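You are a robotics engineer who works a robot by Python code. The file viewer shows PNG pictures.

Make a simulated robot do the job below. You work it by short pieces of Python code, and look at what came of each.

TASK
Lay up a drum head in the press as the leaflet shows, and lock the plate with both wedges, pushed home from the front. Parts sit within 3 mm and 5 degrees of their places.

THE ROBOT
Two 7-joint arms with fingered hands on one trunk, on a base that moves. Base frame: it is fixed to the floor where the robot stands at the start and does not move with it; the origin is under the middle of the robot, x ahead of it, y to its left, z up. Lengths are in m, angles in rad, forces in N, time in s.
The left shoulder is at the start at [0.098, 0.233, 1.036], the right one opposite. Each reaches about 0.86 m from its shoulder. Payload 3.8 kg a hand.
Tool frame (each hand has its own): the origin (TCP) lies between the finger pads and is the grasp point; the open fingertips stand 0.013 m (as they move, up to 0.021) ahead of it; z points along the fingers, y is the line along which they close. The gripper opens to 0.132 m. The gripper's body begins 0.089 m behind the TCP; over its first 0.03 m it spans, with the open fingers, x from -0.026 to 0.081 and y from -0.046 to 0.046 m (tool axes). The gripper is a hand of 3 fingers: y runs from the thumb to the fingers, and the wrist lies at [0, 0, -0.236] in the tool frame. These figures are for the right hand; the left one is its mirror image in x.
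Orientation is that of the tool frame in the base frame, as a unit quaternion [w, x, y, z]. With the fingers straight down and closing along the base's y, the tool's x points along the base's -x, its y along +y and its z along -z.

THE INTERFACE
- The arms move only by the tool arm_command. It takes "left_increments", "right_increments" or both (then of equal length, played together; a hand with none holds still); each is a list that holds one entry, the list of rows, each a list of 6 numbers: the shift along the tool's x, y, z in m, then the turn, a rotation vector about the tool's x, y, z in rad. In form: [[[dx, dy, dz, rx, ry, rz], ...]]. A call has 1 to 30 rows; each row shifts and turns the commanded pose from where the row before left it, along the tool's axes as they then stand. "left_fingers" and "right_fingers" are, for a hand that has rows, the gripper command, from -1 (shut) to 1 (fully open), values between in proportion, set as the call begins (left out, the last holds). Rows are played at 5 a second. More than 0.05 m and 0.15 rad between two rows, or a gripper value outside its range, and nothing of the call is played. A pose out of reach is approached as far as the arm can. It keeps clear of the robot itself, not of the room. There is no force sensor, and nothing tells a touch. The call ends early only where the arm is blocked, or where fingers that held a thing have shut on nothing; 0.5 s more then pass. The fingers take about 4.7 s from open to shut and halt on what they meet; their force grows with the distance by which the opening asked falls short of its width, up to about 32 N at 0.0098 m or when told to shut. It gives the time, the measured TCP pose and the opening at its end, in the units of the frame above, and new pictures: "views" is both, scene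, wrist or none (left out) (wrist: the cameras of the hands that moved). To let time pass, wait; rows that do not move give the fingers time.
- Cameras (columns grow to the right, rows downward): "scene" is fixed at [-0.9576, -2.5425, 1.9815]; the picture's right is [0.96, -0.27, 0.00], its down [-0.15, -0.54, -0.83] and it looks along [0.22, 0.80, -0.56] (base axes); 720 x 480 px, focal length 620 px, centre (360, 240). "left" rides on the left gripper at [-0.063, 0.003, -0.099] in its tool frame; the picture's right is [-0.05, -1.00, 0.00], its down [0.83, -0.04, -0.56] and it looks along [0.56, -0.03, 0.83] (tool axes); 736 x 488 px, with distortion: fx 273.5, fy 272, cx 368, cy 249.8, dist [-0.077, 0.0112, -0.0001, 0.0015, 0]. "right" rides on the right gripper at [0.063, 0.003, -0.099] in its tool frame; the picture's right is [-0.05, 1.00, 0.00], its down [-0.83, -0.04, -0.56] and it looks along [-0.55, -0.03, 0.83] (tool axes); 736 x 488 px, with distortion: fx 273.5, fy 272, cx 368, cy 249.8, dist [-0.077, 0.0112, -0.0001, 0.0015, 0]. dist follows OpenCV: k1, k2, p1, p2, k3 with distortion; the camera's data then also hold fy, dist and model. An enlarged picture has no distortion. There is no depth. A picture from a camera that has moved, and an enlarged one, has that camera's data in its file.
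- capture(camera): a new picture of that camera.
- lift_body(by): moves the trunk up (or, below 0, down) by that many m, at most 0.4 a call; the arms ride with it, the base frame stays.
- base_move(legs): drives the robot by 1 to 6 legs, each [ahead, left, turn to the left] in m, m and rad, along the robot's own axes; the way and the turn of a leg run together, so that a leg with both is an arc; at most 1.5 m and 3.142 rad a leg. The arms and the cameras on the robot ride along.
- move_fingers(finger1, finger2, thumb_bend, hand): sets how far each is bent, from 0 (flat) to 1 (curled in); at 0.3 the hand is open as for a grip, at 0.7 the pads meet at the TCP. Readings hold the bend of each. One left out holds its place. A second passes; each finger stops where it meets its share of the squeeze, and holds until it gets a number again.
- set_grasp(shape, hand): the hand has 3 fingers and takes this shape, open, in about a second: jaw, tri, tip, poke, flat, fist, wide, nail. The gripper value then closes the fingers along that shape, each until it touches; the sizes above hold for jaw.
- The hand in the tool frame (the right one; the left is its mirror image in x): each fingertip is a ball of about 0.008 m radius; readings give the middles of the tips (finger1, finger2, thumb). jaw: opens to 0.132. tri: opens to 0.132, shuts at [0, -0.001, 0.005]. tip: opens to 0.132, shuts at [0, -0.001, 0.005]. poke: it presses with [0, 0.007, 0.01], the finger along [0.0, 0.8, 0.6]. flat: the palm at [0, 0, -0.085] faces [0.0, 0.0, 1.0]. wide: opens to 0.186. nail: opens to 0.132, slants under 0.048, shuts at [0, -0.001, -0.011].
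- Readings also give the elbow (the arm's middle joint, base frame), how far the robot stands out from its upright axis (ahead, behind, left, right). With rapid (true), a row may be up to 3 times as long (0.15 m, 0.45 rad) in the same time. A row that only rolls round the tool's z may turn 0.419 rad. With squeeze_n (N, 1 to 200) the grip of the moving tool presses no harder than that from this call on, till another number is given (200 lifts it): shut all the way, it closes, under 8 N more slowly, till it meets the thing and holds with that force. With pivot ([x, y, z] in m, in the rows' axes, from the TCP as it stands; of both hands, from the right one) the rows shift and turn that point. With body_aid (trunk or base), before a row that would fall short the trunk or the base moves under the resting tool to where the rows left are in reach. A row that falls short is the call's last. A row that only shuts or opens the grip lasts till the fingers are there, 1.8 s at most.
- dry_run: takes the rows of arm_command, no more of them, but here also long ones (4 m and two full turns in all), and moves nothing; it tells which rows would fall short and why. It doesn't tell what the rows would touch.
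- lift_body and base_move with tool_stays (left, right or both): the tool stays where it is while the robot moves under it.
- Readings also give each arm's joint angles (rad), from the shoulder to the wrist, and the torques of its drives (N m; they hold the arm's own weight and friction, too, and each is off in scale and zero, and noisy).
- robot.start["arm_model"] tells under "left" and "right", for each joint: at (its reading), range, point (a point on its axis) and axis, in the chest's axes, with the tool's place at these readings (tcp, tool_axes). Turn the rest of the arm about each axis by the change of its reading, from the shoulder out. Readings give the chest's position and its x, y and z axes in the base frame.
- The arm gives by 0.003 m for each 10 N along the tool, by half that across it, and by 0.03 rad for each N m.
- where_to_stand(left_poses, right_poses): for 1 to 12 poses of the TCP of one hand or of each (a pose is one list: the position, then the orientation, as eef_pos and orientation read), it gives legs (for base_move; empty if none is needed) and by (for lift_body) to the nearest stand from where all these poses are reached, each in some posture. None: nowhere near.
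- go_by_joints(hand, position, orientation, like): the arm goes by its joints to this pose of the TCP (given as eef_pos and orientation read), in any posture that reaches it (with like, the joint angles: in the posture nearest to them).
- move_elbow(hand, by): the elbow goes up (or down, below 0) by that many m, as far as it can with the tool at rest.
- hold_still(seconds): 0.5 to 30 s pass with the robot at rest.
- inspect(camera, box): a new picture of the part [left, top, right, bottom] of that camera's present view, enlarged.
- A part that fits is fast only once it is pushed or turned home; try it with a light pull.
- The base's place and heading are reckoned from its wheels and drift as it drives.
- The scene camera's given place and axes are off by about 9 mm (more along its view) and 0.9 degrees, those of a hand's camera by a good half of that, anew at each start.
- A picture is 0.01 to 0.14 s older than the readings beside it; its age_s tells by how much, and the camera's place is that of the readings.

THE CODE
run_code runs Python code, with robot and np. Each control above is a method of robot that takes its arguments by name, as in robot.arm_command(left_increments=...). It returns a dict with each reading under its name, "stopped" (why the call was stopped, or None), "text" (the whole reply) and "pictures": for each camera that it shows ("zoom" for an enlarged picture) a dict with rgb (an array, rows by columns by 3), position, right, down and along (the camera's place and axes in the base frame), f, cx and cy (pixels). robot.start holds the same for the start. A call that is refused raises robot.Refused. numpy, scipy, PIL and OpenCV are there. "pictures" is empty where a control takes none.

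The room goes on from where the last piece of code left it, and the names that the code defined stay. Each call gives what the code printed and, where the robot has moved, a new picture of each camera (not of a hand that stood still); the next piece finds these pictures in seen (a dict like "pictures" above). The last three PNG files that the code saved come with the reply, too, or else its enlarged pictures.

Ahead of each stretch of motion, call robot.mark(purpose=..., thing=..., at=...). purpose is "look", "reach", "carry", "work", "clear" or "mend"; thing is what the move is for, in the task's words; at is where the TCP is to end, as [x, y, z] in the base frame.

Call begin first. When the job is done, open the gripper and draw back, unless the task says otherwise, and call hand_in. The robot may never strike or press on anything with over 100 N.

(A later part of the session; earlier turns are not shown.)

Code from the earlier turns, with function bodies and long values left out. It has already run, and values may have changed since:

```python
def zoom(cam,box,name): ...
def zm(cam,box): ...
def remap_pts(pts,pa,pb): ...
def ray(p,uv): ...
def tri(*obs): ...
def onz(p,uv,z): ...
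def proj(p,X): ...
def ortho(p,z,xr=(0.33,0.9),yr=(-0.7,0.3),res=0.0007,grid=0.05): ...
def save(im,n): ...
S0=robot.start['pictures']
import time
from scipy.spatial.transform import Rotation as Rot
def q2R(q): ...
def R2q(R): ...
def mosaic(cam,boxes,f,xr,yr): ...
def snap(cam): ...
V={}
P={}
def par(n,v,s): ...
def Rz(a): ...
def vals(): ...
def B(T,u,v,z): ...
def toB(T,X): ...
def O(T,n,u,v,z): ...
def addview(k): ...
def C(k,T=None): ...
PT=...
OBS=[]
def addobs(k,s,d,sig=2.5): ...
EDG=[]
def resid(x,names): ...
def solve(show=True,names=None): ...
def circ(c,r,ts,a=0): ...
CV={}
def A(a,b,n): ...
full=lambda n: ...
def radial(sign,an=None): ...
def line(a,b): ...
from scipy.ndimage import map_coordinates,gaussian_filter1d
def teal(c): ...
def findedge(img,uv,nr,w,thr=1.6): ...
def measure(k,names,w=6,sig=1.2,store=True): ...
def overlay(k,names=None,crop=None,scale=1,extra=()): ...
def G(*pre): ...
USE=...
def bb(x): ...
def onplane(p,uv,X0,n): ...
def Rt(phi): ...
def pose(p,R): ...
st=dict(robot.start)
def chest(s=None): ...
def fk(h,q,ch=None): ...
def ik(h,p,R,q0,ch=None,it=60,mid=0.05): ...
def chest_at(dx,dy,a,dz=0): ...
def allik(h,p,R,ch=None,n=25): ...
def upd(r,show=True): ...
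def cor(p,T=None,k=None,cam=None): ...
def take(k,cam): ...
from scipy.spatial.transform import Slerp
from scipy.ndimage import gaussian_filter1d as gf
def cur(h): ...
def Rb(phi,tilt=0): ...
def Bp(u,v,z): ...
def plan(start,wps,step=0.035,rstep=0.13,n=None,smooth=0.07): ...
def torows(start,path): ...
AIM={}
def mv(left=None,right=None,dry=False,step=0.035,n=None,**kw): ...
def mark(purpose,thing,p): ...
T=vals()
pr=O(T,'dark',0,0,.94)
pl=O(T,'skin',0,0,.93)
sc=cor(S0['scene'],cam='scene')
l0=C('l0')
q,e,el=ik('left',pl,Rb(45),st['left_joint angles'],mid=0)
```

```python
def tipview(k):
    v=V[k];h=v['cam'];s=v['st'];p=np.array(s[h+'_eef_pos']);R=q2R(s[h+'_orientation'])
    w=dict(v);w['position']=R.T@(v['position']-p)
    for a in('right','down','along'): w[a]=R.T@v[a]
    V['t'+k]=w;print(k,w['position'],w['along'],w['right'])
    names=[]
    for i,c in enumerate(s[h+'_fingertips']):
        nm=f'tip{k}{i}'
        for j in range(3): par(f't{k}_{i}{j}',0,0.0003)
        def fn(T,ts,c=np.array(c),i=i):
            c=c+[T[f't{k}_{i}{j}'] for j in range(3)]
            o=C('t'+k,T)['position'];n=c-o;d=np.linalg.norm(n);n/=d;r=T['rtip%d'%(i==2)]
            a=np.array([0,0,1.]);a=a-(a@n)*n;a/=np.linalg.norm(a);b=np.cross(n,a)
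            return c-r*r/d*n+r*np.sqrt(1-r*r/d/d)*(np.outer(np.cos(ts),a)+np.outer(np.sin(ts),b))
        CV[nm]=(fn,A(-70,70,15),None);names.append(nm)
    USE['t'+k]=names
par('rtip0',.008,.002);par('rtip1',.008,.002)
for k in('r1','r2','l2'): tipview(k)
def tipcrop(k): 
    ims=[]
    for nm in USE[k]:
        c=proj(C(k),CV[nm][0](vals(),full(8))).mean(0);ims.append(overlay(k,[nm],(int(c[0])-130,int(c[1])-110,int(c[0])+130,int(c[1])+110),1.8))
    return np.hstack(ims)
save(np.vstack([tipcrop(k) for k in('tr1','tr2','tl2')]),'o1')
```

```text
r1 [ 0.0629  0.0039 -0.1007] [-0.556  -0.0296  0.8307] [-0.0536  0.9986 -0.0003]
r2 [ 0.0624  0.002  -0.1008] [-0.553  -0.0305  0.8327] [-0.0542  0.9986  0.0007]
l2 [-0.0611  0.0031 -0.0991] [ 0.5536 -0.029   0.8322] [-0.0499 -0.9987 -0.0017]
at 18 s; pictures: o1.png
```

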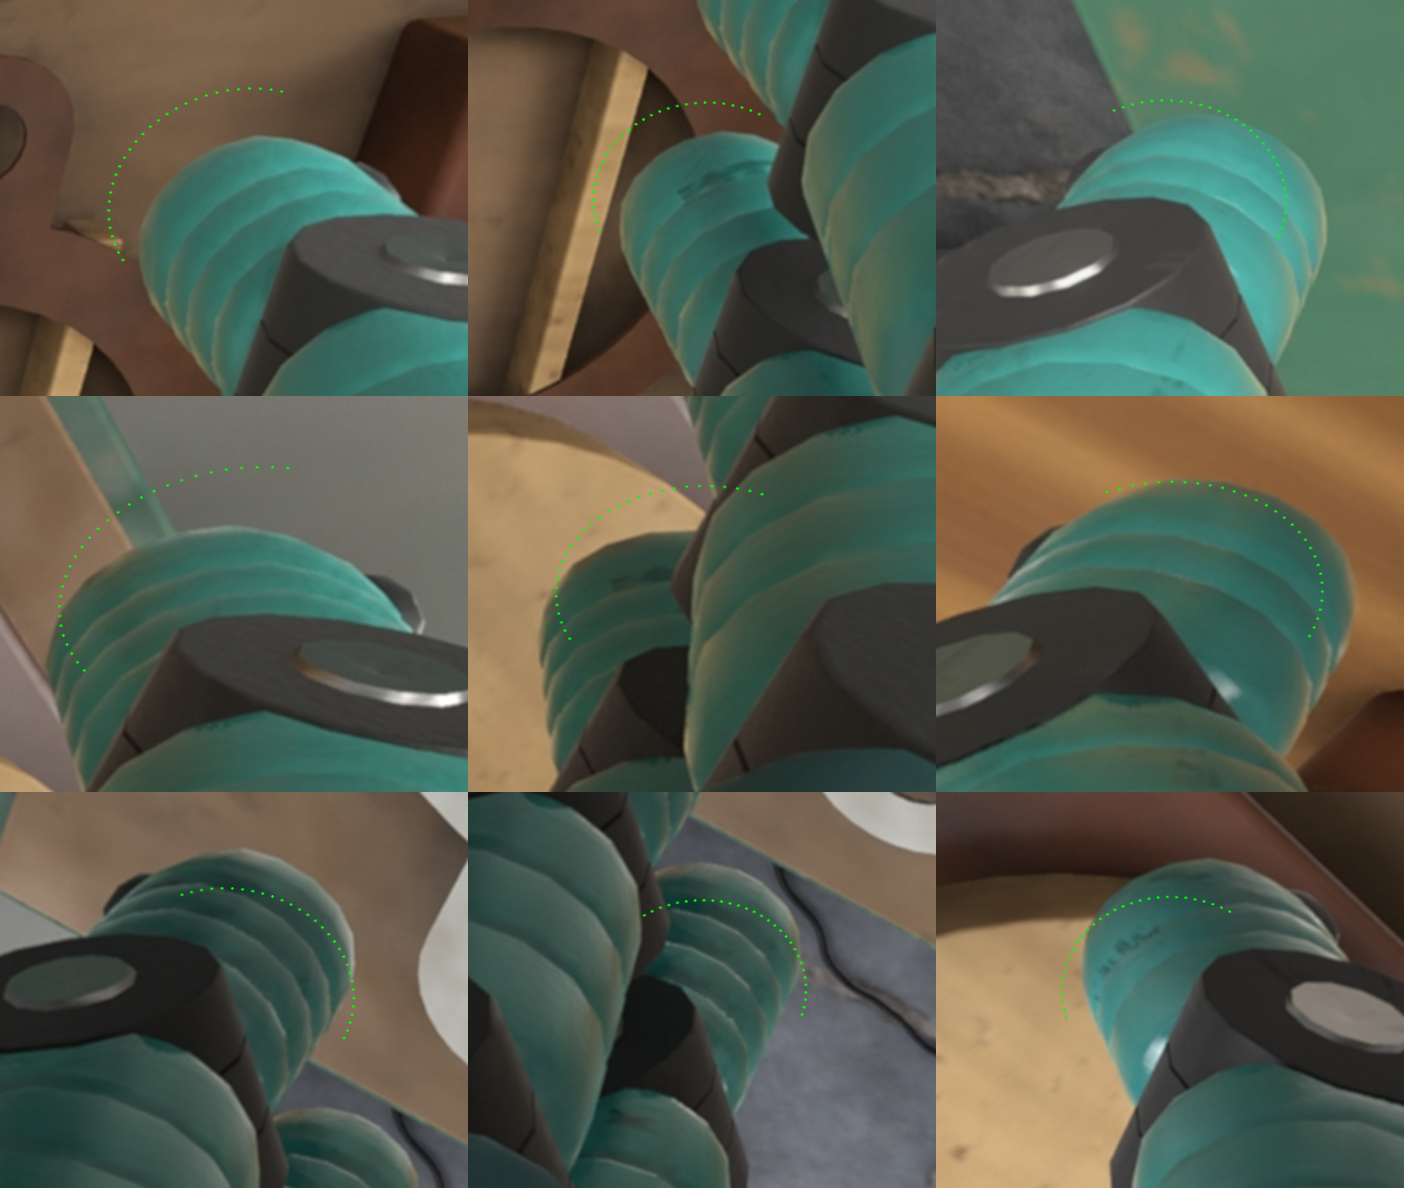

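```python
def mount(h):
    m=-1 if h=='left' else 1
    al=np.array([-0.5545*m,-0.029,0.8317]);al/=np.linalg.norm(al);ri=np.array([-0.0522,0.9986*m,0]);ri-=(ri@al)*al;ri/=np.linalg.norm(ri)
    return dict(position=np.array([0.0628*m,0.0032,-0.0992]),right=ri,down=np.cross(al,ri),along=al)
for k in('tr1','tr2','tl2'): V[k].update(mount(V[k]['cam']))
for k in('r0','l0','r1','l1','r2','l2'):
    for i in range(3): P[f'{k}_t{i}'][2]=0.0008;P[f'{k}_r{i}'][2]=0.002
_teal=teal
def tipedges(k,w):
    T=vals();c=C(k);res=[];img=V[k]['rgb'].astype(np.float32);m=((img[...,1]+img[...,2])/2-img[...,0])/(img.mean(2)+5)
    for nm in USE[k]:
        fn,ts,_=CV[nm]
        if nm[-1]=='1': ts=ts[ts*(1 if V[k]['cam']=='right' else -1)*SG>-0.3]
        uv=proj(c,fn(T,ts));ce=proj(c,fn(T,full(8))).mean(0);tg=proj(c,fn(T,ts+1e-3))-uv;tg/=np.linalg.norm(tg,axis=1,keepdims=True);nr=np.c_[-tg[:,1],tg[:,0]];nr*=np.sign(((uv-ce)*nr).sum(1))[:,None]
        ss=np.arange(-w,w,.25);out=[];ok=[]
        for p,n in zip(uv,nr):
            q=p+ss[:,None]*n-.5;pr=map_coordinates(m,[q[:,1],q[:,0]],order=1);j=np.where(pr<0.17)[0]
            ok.append(len(j)>0 and j[0]>0);out.append(p+ss[j[0]]*n if ok[-1] else p)
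        ok=np.array(ok);res.append((k,nm,fn,ts[ok],np.array(out)[ok],nr[ok],1.5))
    EDG[:]=[e for e in EDG if e[0]!=k]+res
SG=1
fn=CV['tipr11'][0];u=proj(C('tr1'),fn(vals(),np.array([-1.,1.])));SG=1 if u[1,0]<u[0,0] else -1
for k in('tr1','tr2','tl2'): tipedges(k,40)
def resid(x,names):
    T=vals();T.update(zip(names,x));cs={};r=[]
    def cc(k):
        if k not in cs: cs[k]=C(k,T)
        return cs[k]
    for k,n,uv,s in OBS:
        if ONLY is None or k in ONLY: r.append((proj(cc(k),PT[n](T))[0]-uv)/s)
    for k,nm,fn,ts,uv,nr,s in EDG:
        if ONLY is not None and k not in ONLY: continue
        e=((proj(cc(k),fn(T,ts))-uv)*nr).sum(1)
        if k[0]=='t': e=e/3;s=1
        r.append(np.sign(e)*np.sqrt(np.log1p(e*e))/s)
    r.append([(T[n]-P[n][1])/P[n][2] for n in names]);return np.concatenate(r)
ONLY=None
t=time.time();solve(False)
for k in('tr1','tr2','tl2'): tipedges(k,15)
solve();print(time.time()-t)
def viewerr(ks):
    for k in ks:
        R=np.c_[V[k]['right'],V[k]['down'],V[k]['along']];print(k,np.round(R@[P[f'{k}_t{i}'][0]*1000 for i in range(3)],2),np.round(R@[P[f'{k}_r{i}'][0]*1000 for i in range(3)],2))
viewerr(('r0','l0','r1','l1','r2','l2'))
save(np.vstack([tipcrop(k) for k in('tr1','tr2','tl2')]),'o1')
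```

```text
cost 220.52464801795946 2320
scene_t0 -0.0148±4.1; scene_r0 -0.0078±0.5; scene_t1 -0.0103±2.0; scene_r1 0.0035±1.4; scene_t2 0.0423±4.7; scene_r2 0.0029±1.0; left_t0 0.0036±0.5; left_r0 0.0068±1.2; left_t1 -0.0048±0.4; left_r1 -0.0057±1.4; left_t2 -0.0036±0.8; left_r2 -0.0013±1.5; right_t0 -0.0006±0.4; right_r0 0.0015±1.2; right_t1 0.0041±0.3; right_r1 -0.0006±1.4; right_t2 0.0023±0.4; right_r2 0.0075±1.4; px 0.5299±0.6; py -0.1402±0.5; psi -0.1431±1.5; zmat 0.7932±0.8; zpress 0.8226±0.7; zpad 0.8370±0.7; zpost 0.8883±0.7; h 0.0997±0.1; pa 0.0940±0.2; pb 0.1334±0.3; rpad 0.0835±0.1; zring 0.8089±0.7; R 0.0818±0.1; rhole 0.0096±0.0; rlug 0.0200±0.1; dark_ri 0.0616±0.1; yel_ri 0.0516±0.1; rtop 0.0040±0.0; rpost 0.0090±0.0; hcone 0.0070±0.1; th 0.0020±1.0; dark_x 0.5218±0.5; dark_y -0.3707±0.5; dark_a -0.1430±1.6; yel_x 0.5020±0.6; yel_y -0.5513±0.7; yel_a -0.1431±1.7; skin_x 0.5900±0.8; skin_y 0.1029±0.8; skin_a -0.1431±1.6; pl_x 0.7587±0.8; pl_y -0.4754±0.7; pl_a -0.1426±1.8; zpl 0.8211±0.7; pla 0.0850±0.2; plb 0.1247±0.2; plr 0.0096±0.1; mu0 -0.1243±0.2; mu1 0.3949±0.8; mv0 -0.4981±0.8; mv1 0.3385±0.5; mat_a -0.0000±0.5; odo_x 0.0011±0.7; odo_y 0.0042±0.7; odo_a 0.0042±1.5; rtip0 0.0063±0.3; rtip1 0.0089±0.3
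54.38030982017517
r0 [ 0.37 -0.05 -0.01] [ 0.61  0.38 -1.71]
l0 [-0.37  0.08  0.25] [1.04 0.24 0.72]
r1 [ 0.28 -0.32 -0.91] [ 0.36  0.44 -1.94]
l1 [ 0.59 -0.2   1.07] [ 0.49  0.16 -1.66]
r2 [-0.09 -0.19 -0.25] [0.73 0.02 1.8 ]
l2 [-0.76  0.6  -0.16] [ 0.57 -0.18  0.91]
at 18 s; pictures: o1.png
```

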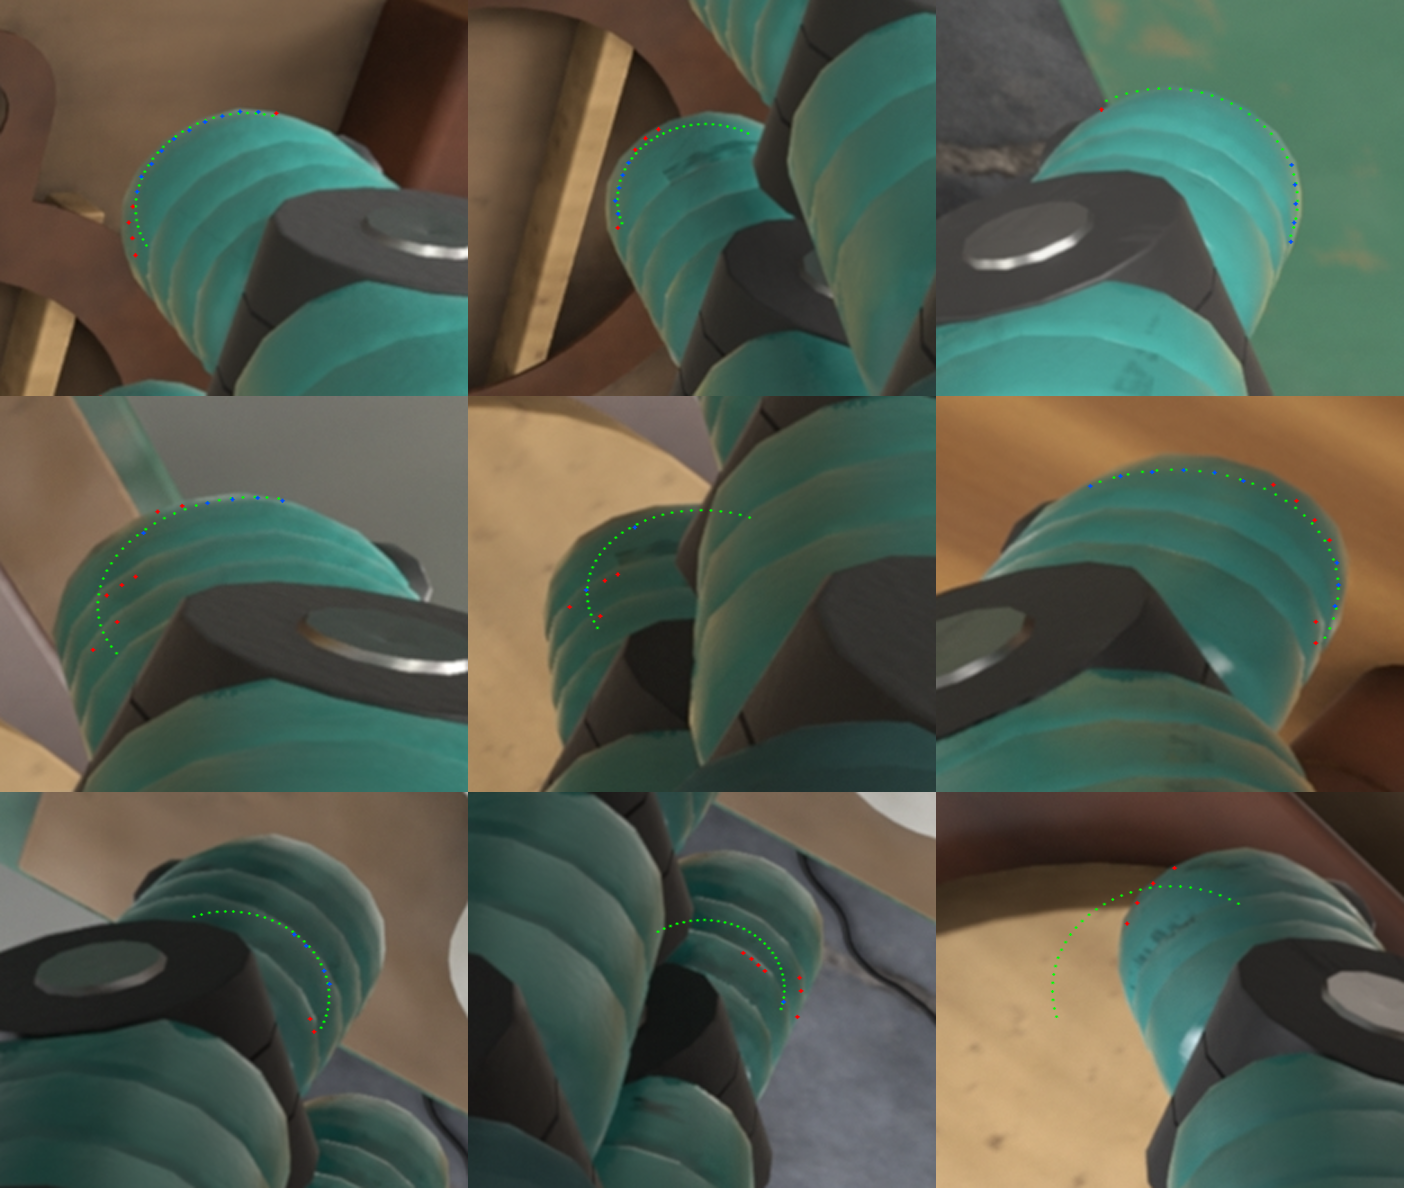

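```python
man={'tr1':[[(123,222),(130,185),(160,143),(205,117),(245,109),(290,116),(335,138)],[(606,210),(612,178),(635,143),(675,120),(710,113),(750,122)],[(1070,135),(1105,105),(1165,90),(1215,96),(1260,122),(1292,165),(1302,205)]],
'tr2':[[(57,615),(66,578),(100,540),(170,505),(245,493),(310,503),(365,528)],[(547,615),(550,572),(575,540),(620,515),(670,506)],[(1060,497),(1105,468),(1175,455),(1245,465),(1305,495),(1340,545),(1347,585)]],
'tl2':[[(180,865),(225,842),(275,835),(325,850),(365,885),(384,925),(382,965)],[(690,857),(735,851),(775,863),(805,888),(822,925),(820,955)],[(1120,945),(1130,905),(1160,872),(1200,853),(1245,848),(1290,860),(1330,885)]]}
MP={}
for j,k in enumerate(('tr1','tr2','tl2')):
    for i,nm in enumerate(USE[k]):
        c=proj(C(k),CV[nm][0](vals(),full(8))).mean(0)
        MP[k,nm]=(np.array(man[k][i])-[468*i,396*j])/1.8+[int(c[0])-130,int(c[1])-110]
def manedges(k,nm,pts,sig=1.5,tt=None):
    T=vals();c=C(k);fn=CV[nm][0];tt=full(360) if tt is None else tt;uv=proj(c,fn(T,tt));ts=tt[np.argmin(np.linalg.norm(uv[None]-pts[:,None],axis=2),axis=1)]
    tg=proj(c,fn(T,ts+1e-3))-proj(c,fn(T,ts));tg/=np.linalg.norm(tg,axis=1,keepdims=True)
    EDG[:]=[e for e in EDG if (e[0],e[1])!=(k,nm)]+[(k,nm,fn,ts,pts,np.c_[-tg[:,1],tg[:,0]],sig)]
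for it in range(2):
    for (k,nm),pts in MP.items(): manedges(k,nm,pts)
    solve(it==1)
viewerr(('r0','l0','r1','l1','r2','l2'))
save(np.vstack([tipcrop(k) for k in('tr1','tr2','tl2')]),'o1')
T=vals();p,R=cur('right');print(p+np.array(st['right_fingertips'])@R.T)
z=zm('scene',[530,70,620,130]);z['cam']='scene';V['sx']=z
ex=[]
for h in('left','right'):
    p,R=cur(h)
    for c in p+np.array(st[h+'_fingertips'])@R.T: ex.append(c+.008*(np.outer(np.cos(full(16)),z['right'])+np.outer(np.sin(full(16)),z['down'])))
save(overlay('sx',G('top','pad'),None,2,ex),'o2')
```

```text
cost 197.92703160923688 2298
scene_t0 0.0039±3.9; scene_r0 -0.0078±0.5; scene_t1 -0.0066±1.9; scene_r1 -0.0036±1.3; scene_t2 0.0340±4.5; scene_r2 -0.0019±1.0; left_t0 -0.0007±0.4; left_r0 0.0065±1.2; left_t1 -0.0012±0.3; left_r1 -0.0015±1.4; left_t2 -0.0018±0.4; left_r2 -0.0089±1.4; right_t0 -0.0013±0.3; right_r0 0.0016±1.2; right_t1 0.0040±0.3; right_r1 0.0038±1.4; right_t2 0.0016±0.3; right_r2 0.0005±1.3; px 0.5265±0.5; py -0.1388±0.5; psi -0.1343±1.4; zmat 0.7935±0.7; zpress 0.8229±0.6; zpad 0.8373±0.6; zpost 0.8886±0.5; h 0.0998±0.1; pa 0.0941±0.2; pb 0.1335±0.3; rpad 0.0835±0.1; zring 0.8092±0.6; R 0.0819±0.1; rhole 0.0096±0.0; rlug 0.0200±0.1; dark_ri 0.0617±0.1; yel_ri 0.0516±0.1; rtop 0.0040±0.0; rpost 0.0090±0.0; hcone 0.0070±0.1; th 0.0020±1.0; dark_x 0.5205±0.5; dark_y -0.3697±0.5; dark_a -0.1342±1.5; yel_x 0.5022±0.6; yel_y -0.5506±0.6; yel_a -0.1343±1.5; skin_x 0.5845±0.7; skin_y 0.1049±0.7; skin_a -0.1343±1.5; pl_x 0.7584±0.7; pl_y -0.4723±0.6; pl_a -0.1339±1.7; zpl 0.8214±0.6; pla 0.0851±0.2; plb 0.1248±0.2; plr 0.0096±0.1; mu0 -0.1244±0.2; mu1 0.3952±0.8; mv0 -0.4985±0.7; mv1 0.3388±0.5; mat_a -0.0000±0.5; odo_x 0.0005±0.7; odo_y 0.0026±0.7; odo_a 0.0037±1.5; rtip0 0.0076±0.2; rtip1 0.0089±0.2
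r0 [0.17 0.48 0.02] [ 0.84  0.38 -0.66]
l0 [-0.17 -0.47  0.25] [ 0.3  -0.07  1.36]
r1 [ 0.43 -0.77 -0.86] [ 0.51  0.43 -1.48]
l1 [ 1.13 -1.97  1.09] [-0.39 -0.23 -1.49]
r2 [-1.22  1.26 -0.29] [1.03 0.23 2.36]
l2 [-0.38  1.41 -0.2 ] [ 0.09 -0.85  1.02]
[[ 0.4464 -0.2934  0.9513]
 [ 0.4647 -0.2786  0.951 ]
 [ 0.5786 -0.4464  0.9544]]
at 18 s; pictures: o1.png, o2.png
```

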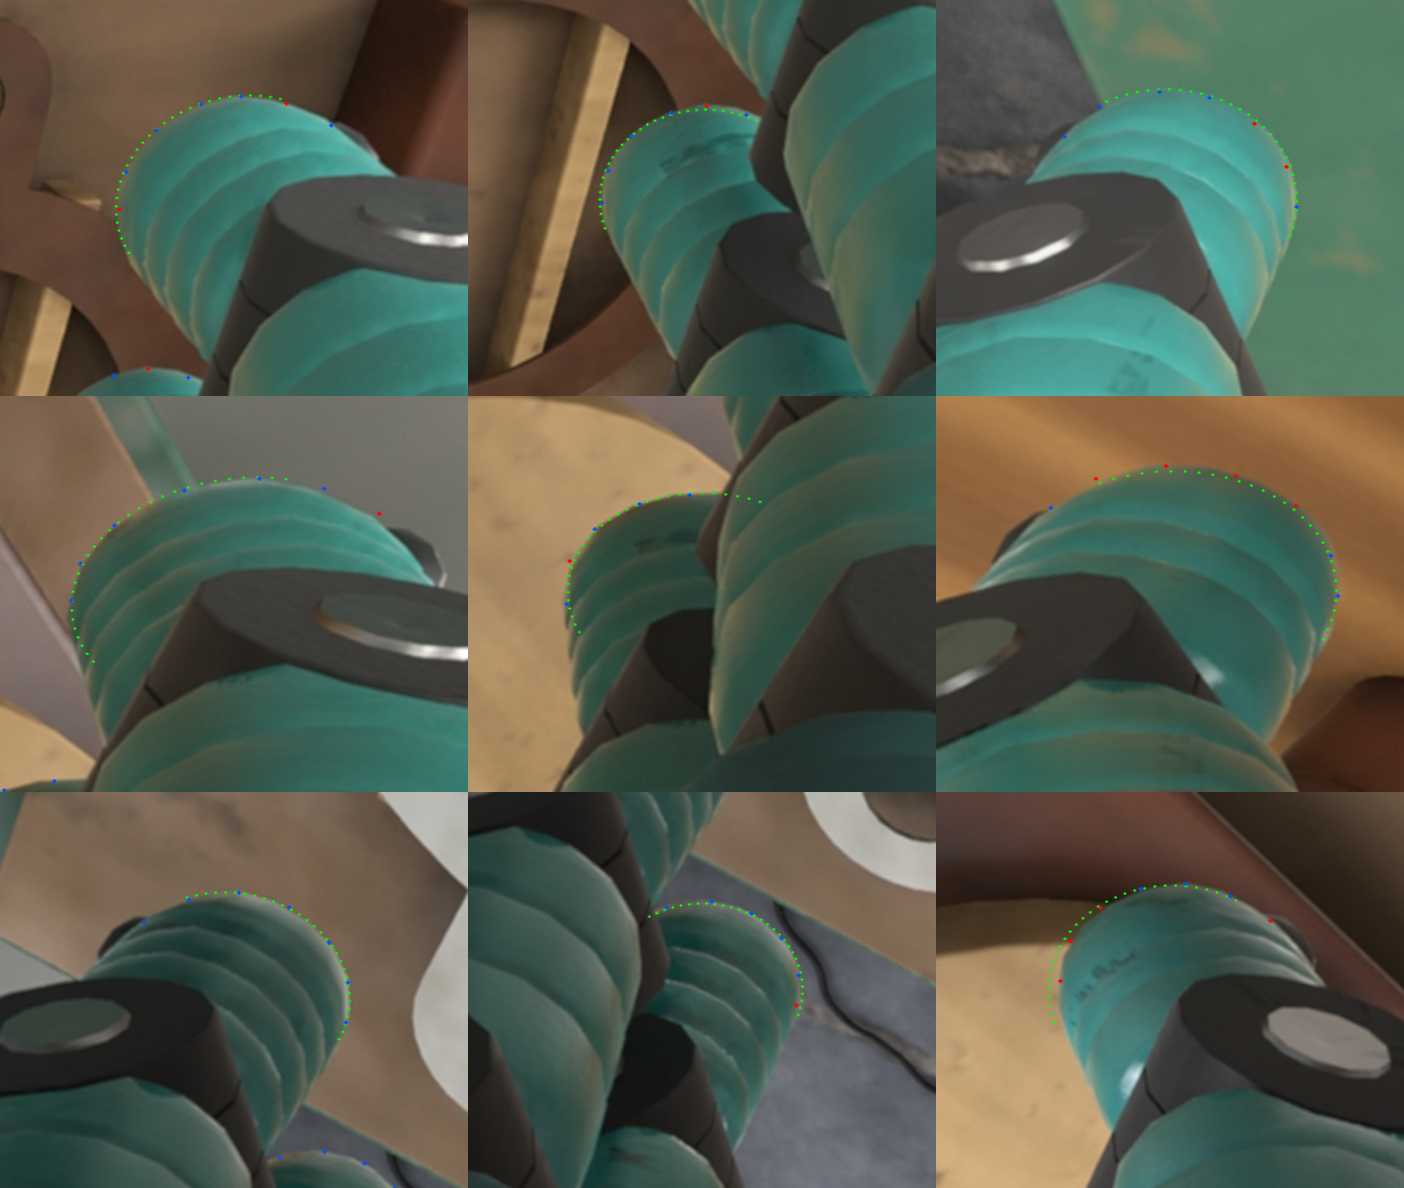

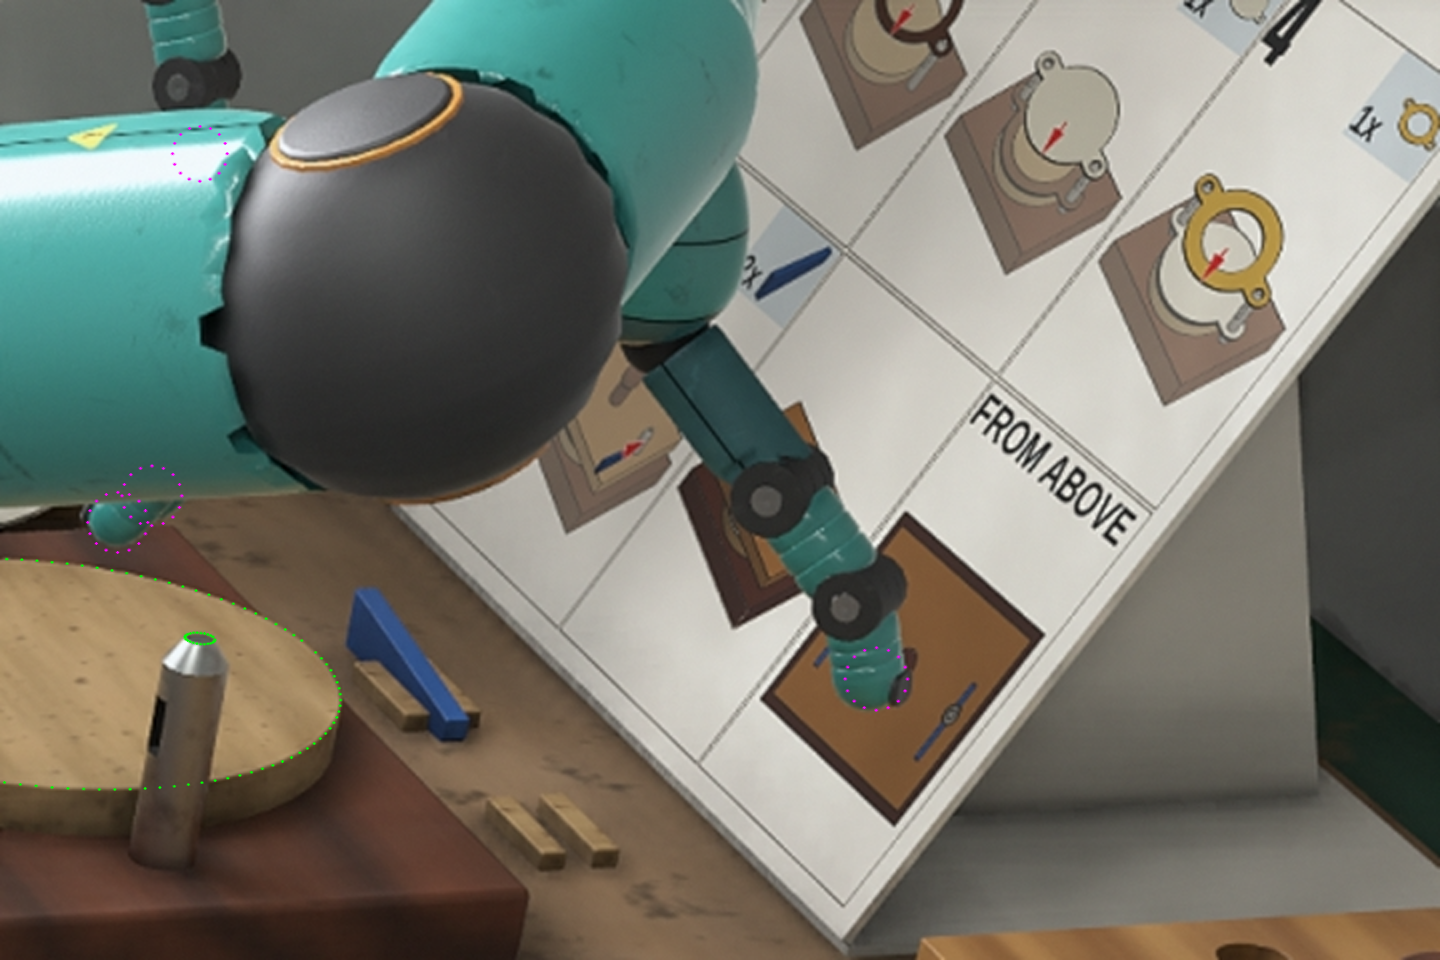

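```python
def meas(h): return np.array(st[h+'_eef_pos']),q2R(st[h+'_orientation'])
AIM={'right':(pr,Rz(-0.1350)@Rt(45)),'left':meas('left')}
def mv(left=None,right=None,dry=False,step=0.035,n=None,hold=0,**kw):
    W={h:w for h,w in(('left',left),('right',right)) if w is not None}
    N=max(len(plan(AIM[h],w,step,n=n)) for h,w in W.items())
    a={h+'_increments':[torows(AIM[h],plan(AIM[h],w,step,n=N))+[[0.]*6]*hold] for h,w in W.items()}
    if dry: print(N,robot.dry_run(**a)['text']);return
    r=upd(robot.arm_command(**a,**kw))
    for h,w in W.items():
        p,R=meas(h);AIM[h]=w[-1][:2] if not r['stopped'] else (p,R);Rz_=Rz(-P['psi'][0]);print(h,N,'rows; err mm',np.round(Rz_@(p-w[-1][0])*1000,1),'mrad',np.round(Rz_@Rot.from_matrix(R@w[-1][1].T).as_rotvec()*1000,1),'elbow',bb(st[h+'_elbow']),'tips',st[h+'_fingertips'])
    return r
def grip(h,val,sq=None,n=1):
    kw={h+'_increments':[[[0.]*6]*n],h+'_fingers':val}
    if sq: kw['squeeze_n']=sq
    r=upd(robot.arm_command(**kw),False);print('grip',r['stopped'],r['clock'],st[h+'_width'],st[h+'_bend'],st[h+'_fingertips'],bb(st[h+'_eef_pos']));return r
T=vals();g=O(T,'dark',0,0,.802)
mark('reach','dark ring',g)
mv(right=[(g+[0,0,.035],Rb(45)),(g,Rb(45),.015)],right_fingers=0.93)
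zoom('scene',[520,110,610,170],'o1');
```

```text
stopped: None clock 19.8
left B [0.0385 0.1913 0.9427] yaw-ps 34.41 z [-0.003  -0.0033 -1.    ] w 0.132 [0.3, 0.3, 0.3] q [2.192, 1.328, -1.187, 2.016, -1.206, 1.721, 0.258]
right B [ 0.0262 -0.2282  0.8026] yaw-ps 45.00 z [-0.0018  0.0036 -1.    ] w 0.1783 [0.06, 0.06, 0.0] q [2.023, 1.504, -1.47, 2.197, -1.456, 1.381, 1.922]
base [0.1224, -0.0744, -0.134] chest [0.1746, -0.081, 1.0259]
right 8 rows; err mm [1.3 1.4 0.6] mrad [ 3.6  1.8 -0. ] elbow [-0.1247 -0.4812  1.091 ] tips [[0.0121, 0.0984, -0.0097], [-0.012, 0.0983, -0.0101], [0.0003, -0.0994, -0.0133]]
at 20 s; pictures: scene, right, o1.png
```

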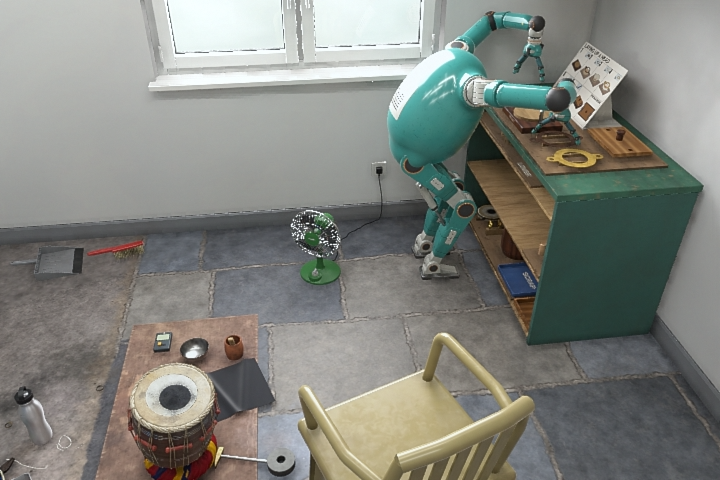

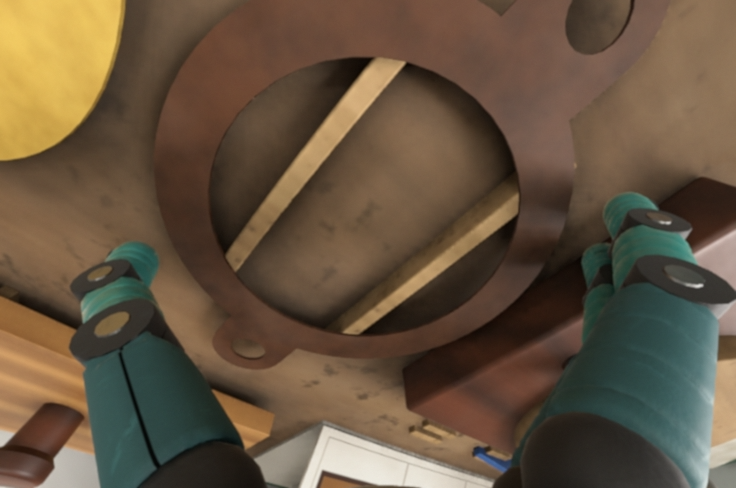

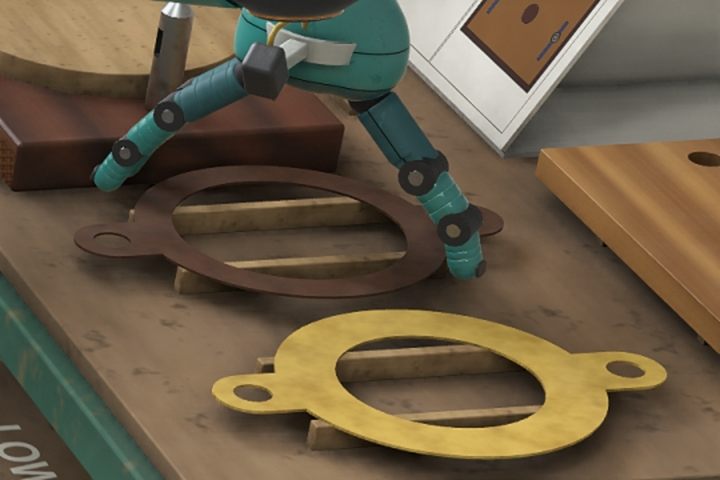

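```python
def fitview(k,names,ws=(14,7,4),extra=(),loose=True):
    global ONLY
    USE[k]=names;ONLY=[k];nn=[f'{k}_{a}{i}' for a in 'tr' for i in range(3)]
    for n in nn:P[n][2]=0.002 if '_t' in n else 0.004
    try:
        for w in ws: measure(k,names,w);solve(False,nn+list(extra))
    finally: ONLY=None
    for n in nn:P[n][2]=0.0008 if '_t' in n else 0.002
def toolpose(k):
    h=V[k]['cam'];m=cor(mount(h),cam=h);c=C(k)
    R=np.c_[c['right'],c['down'],c['along']]@np.c_[m['right'],m['down'],m['along']].T
    return c['position']-R@m['position'],R
def showpose(p,R,s=''): print(s,bb(p),'yaw %.2f'%np.degrees(np.arctan2(-R[0,1],R[1,1])-P['psi'][0]),'z',np.round(Rz(-P['psi'][0])@R[:,2],4))
take('r3','right');fitview('r3',G('dark','yel_o'));showpose(*toolpose('r3'));viewerr(['r3']);print(bb(g))
save(overlay('r3',USE['r3'],None,.55),'o1')
```

```text
[ 0.0245 -0.2266  0.8039] yaw 45.02 z [-0.0035  0.0019 -1.    ]
r3 [-0.98  2.32  0.21] [-0.6  -0.1   2.03]
[ 0.025  -0.2296  0.802 ]
at 20 s; pictures: o1.png
```

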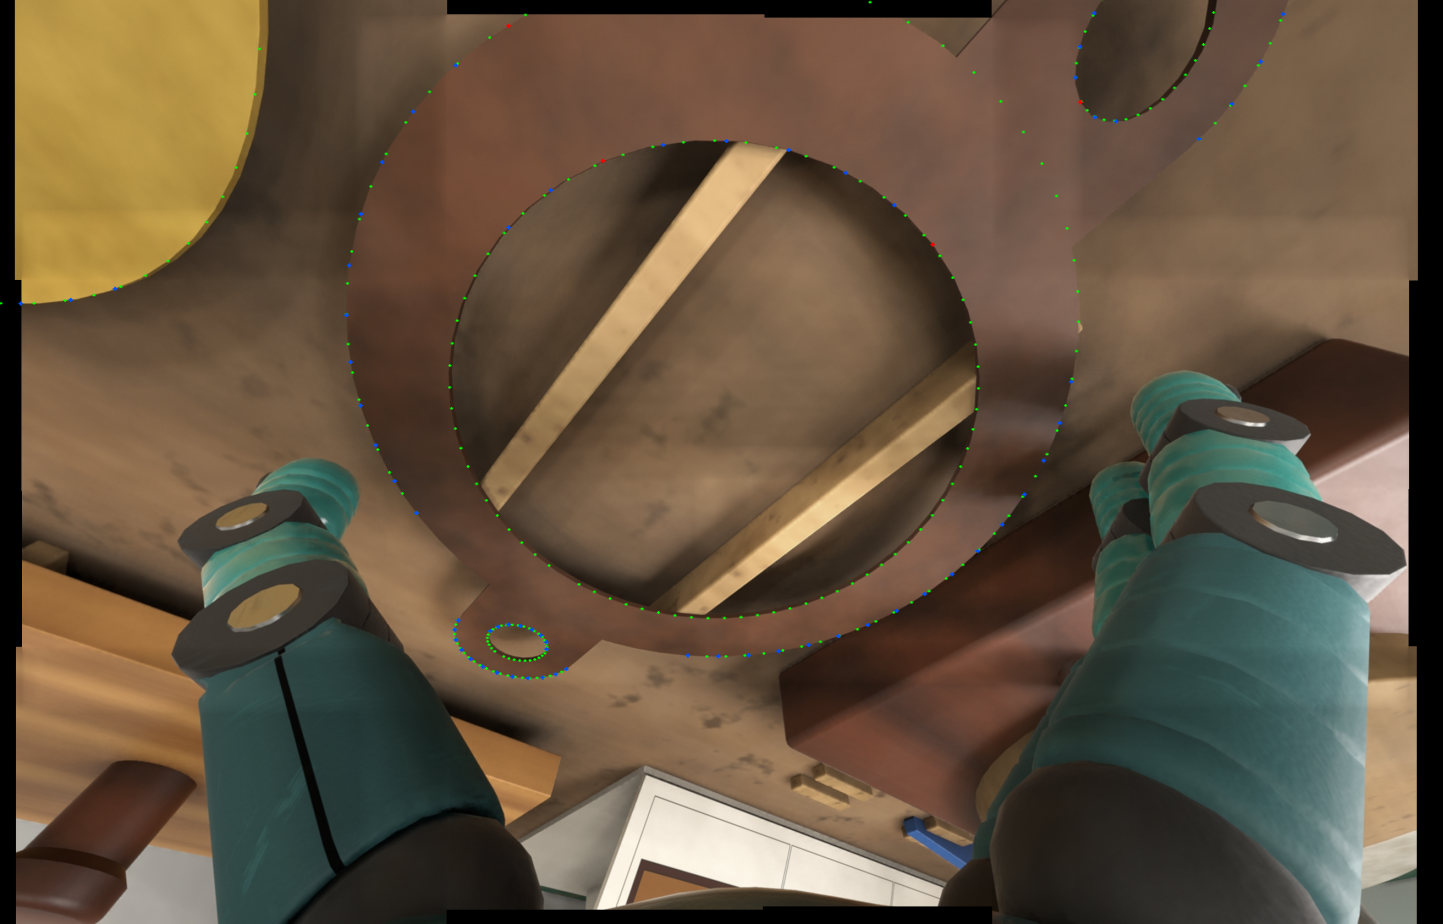

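```python
AIM['right']=toolpose('r3');g=O(T,'dark',0,0,.8015)
mv(right=[(g,Rb(45))],right_fingers=0.85)
grip('right',-1,8)
zoom('scene',[520,115,595,165],'o1');
```

```text
stopped: None clock 20.6
left B [0.0385 0.1913 0.9426] yaw-ps 34.41 z [-0.003  -0.0033 -1.    ] w 0.132 [0.3, 0.3, 0.3] q [2.192, 1.328, -1.187, 2.016, -1.206, 1.719, 0.258]
right B [ 0.0254 -0.2317  0.8   ] yaw-ps 44.89 z [ 0.0081  0.0018 -1.    ] w 0.1686 [0.11, 0.11, 0.0] q [2.014, 1.517, -1.47, 2.203, -1.468, 1.372, 1.915]
base [0.1225, -0.0744, -0.134] chest [0.1746, -0.0809, 1.026]
right 2 rows; err mm [ 0.4 -2.2 -1.5] mrad [ 1.8 -8.1 -1.9] elbow [-0.128  -0.4809  1.0931] tips [[0.0122, 0.094, -0.0081], [-0.0117, 0.0933, -0.0078], [-0.0002, -0.093, -0.0088]]
grip None 21.7 0.161 [0.18, 0.18, 0.08] [[0.012, 0.0871, -0.003], [-0.0121, 0.0876, -0.0029], [0.0005, -0.0885, -0.0044]] [ 0.0254 -0.2319  0.8002]
at 22 s; pictures: scene, right, o1.png
```

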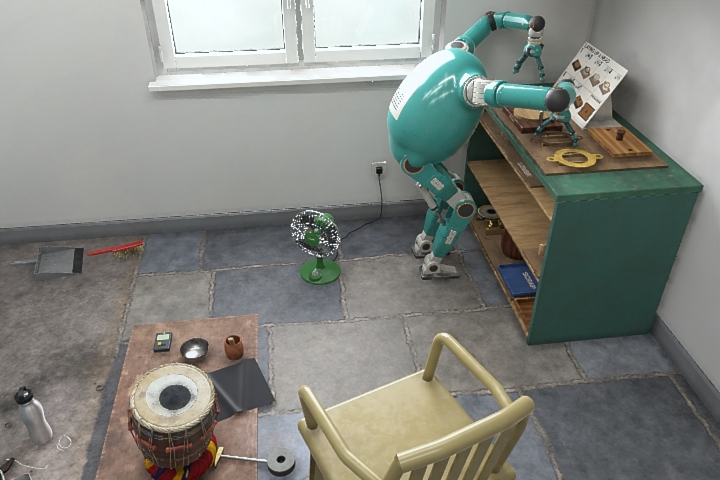

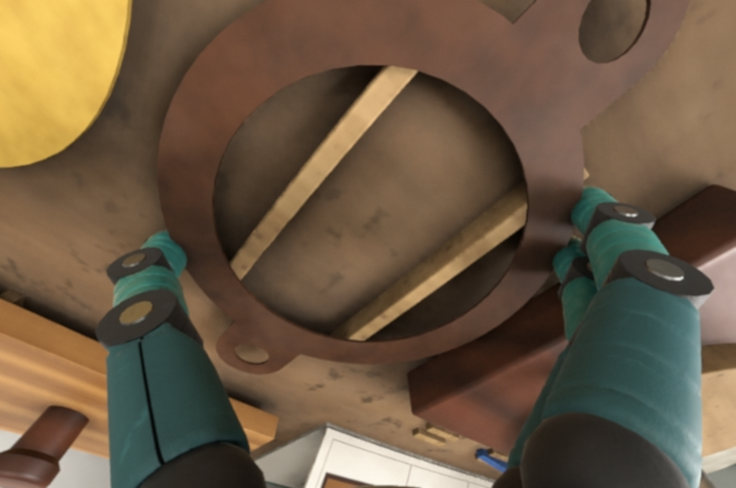

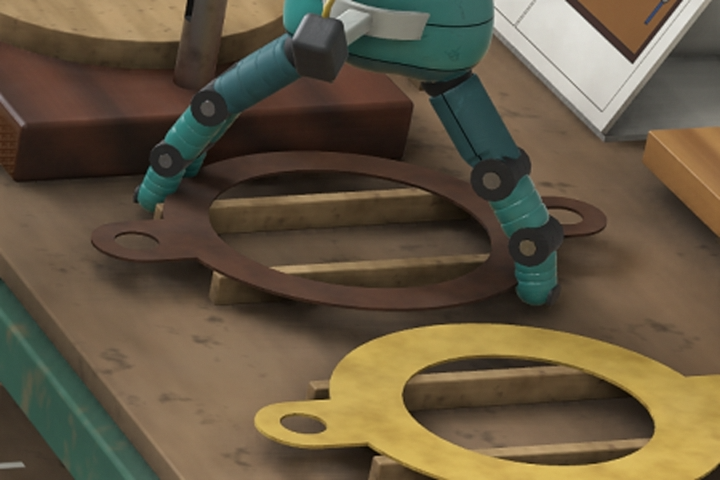

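```python
mark('carry','dark ring',Bp(0,0,.834))
mv(right=[(g+[0,0,.02],Rb(45),.008)])
zoom('scene',[520,115,595,165],'o1');
```

```text
stopped: None clock 23.1
left B [0.0385 0.1913 0.9426] yaw-ps 34.41 z [-0.003  -0.0033 -1.    ] w 0.132 [0.3, 0.3, 0.3] q [2.192, 1.328, -1.187, 2.016, -1.206, 1.719, 0.258]
right B [ 0.0266 -0.2322  0.8208] yaw-ps 44.89 z [ 0.0072  0.0035 -1.    ] w 0.161 [0.18, 0.18, 0.08] q [2.046, 1.529, -1.442, 2.201, -1.424, 1.412, 1.908]
base [0.1225, -0.0744, -0.134] chest [0.1746, -0.0809, 1.026]
right 5 rows; err mm [ 1.6 -2.6 -0.7] mrad [ 3.5 -7.2 -1.9] elbow [-0.1312 -0.4838  1.0974] tips [[0.012, 0.0871, -0.003], [-0.0121, 0.0876, -0.0029], [0.0005, -0.0885, -0.0044]]
at 23 s; pictures: scene, right, o1.png
```

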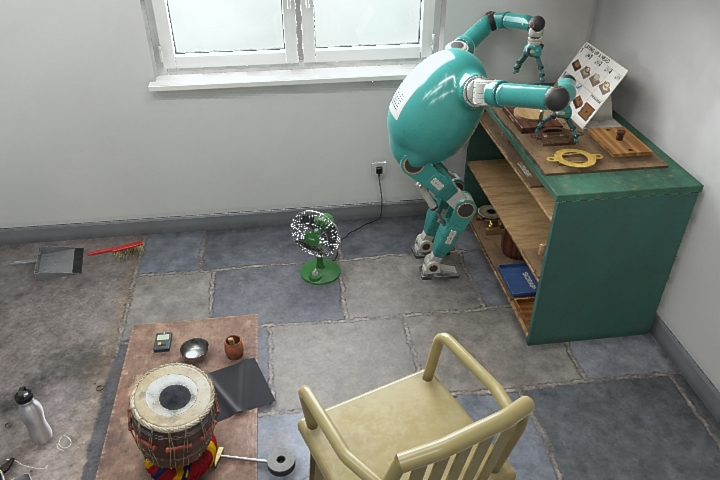

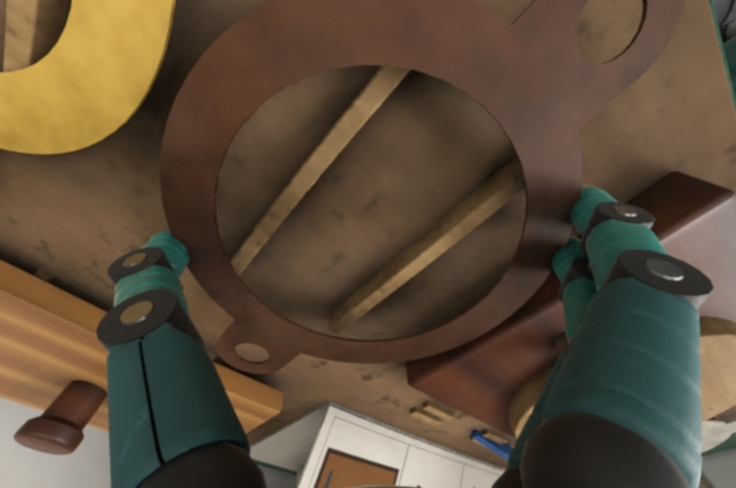

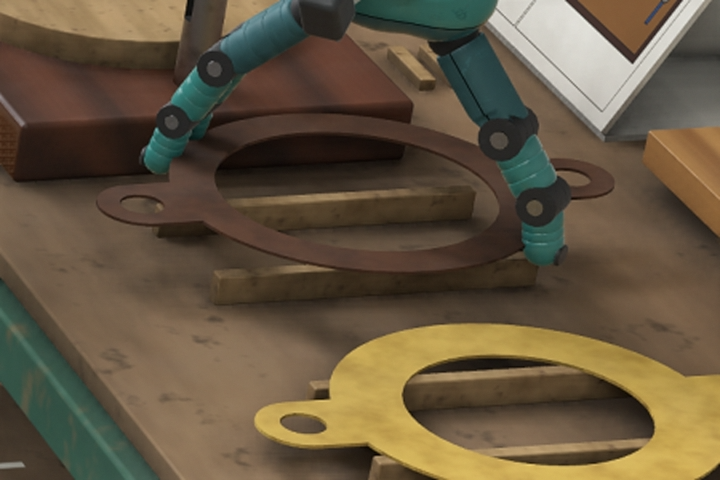

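```python
wp=[(Bp(.025,-.235,.918),Rb(55),.025),(Bp(.01,-.12,.922),Rb(100)),(Bp(0,-.015,.915),Rb(133)),(Bp(0,0,.893),Rb(135),.015)]
for p,R in plan(AIM['right'],wp): showpose(p,R)
mv(right=wp,dry=True)
mv(right=wp)
zoom('scene',[495,85,570,135],'o1');
```

```text
[ 0.025  -0.2301  0.8304] yaw 45.93 z [ 0.  0. -1.]
 [ 0.025  -0.2311  0.8483] yaw 47.78 z [ 0.  0. -1.]
 [ 0.025  -0.2324  0.8715] yaw 50.19 z [ 0.  0. -1.]
 [ 0.0249 -0.2331  0.8941] yaw 52.74 z [ 0.  0. -1.]
 [ 0.0243 -0.2293  0.9112] yaw 56.36 z [ 0.  0. -1.]
 [ 0.0226 -0.2167  0.9179] yaw 62.09 z [ 0.  0. -1.]
 [ 0.0204 -0.1995  0.9192] yaw 68.88 z [ 0.  0. -1.]
 [ 0.0181 -0.1818  0.9198] yaw 75.81 z [ 0.  0. -1.]
 [ 0.0158 -0.1641  0.9205] yaw 82.75 z [ 0.  0. -1.]
 [ 0.0134 -0.1463  0.9211] yaw 89.68 z [ 0.  0. -1.]
 [ 0.0112 -0.1281  0.9215] yaw 96.61 z [ 0.  0. -1.]
 [ 0.0089 -0.1082  0.921 ] yaw 103.55 z [ 0.  0. -1.]
 [ 0.0068 -0.0866  0.9198] yaw 110.48 z [ 0.  0. -1.]
 [ 0.0047 -0.0646  0.9183] yaw 117.42 z [ 0.  0. -1.]
 [ 0.0027 -0.0427  0.9167] yaw 124.26 z [ 0.  0. -1.]
 [ 0.0009 -0.0232  0.9134] yaw 130.15 z [ 0.  0. -1.]
 [ 0.0001 -0.01    0.9057] yaw 133.42 z [ 0.  0. -1.]
 [ 0.     -0.0031  0.8974] yaw 134.56 z [ 0.  0. -1.]
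 [-0.     0.     0.893] yaw 135.00 z [ 0.  0. -1.]
19 every row is in reach
right fingertips at the last pose, as now bent (base frame): [[0.464, -0.204, 0.893], [0.45, -0.185, 0.893], [0.596, -0.088, 0.894]]
stopped: None clock 27.1
left B [0.0386 0.1912 0.9428] yaw-ps 34.41 z [-0.003  -0.0033 -1.    ] w 0.132 [0.3, 0.3, 0.3] q [2.192, 1.328, -1.187, 2.018, -1.206, 1.719, 0.258]
right B [ 0.0006 -0.0031  0.8895] yaw-ps 134.98 z [ 0.0038 -0.0013 -1.    ] w 0.161 [0.18, 0.18, 0.08] q [2.246, 0.836, -1.279, 1.979, -1.314, 1.595, 0.867]
base [0.1225, -0.0744, -0.134] chest [0.1746, -0.081, 1.026]
right 19 rows; err mm [ 0.6 -3.1 -3.5] mrad [-1.3 -3.8 -0.4] elbow [-0.007  -0.299   1.1107] tips [[0.012, 0.0871, -0.003], [-0.0121, 0.0876, -0.0029], [0.0005, -0.0885, -0.0044]]
at 27 s; pictures: scene, right, o1.png
```

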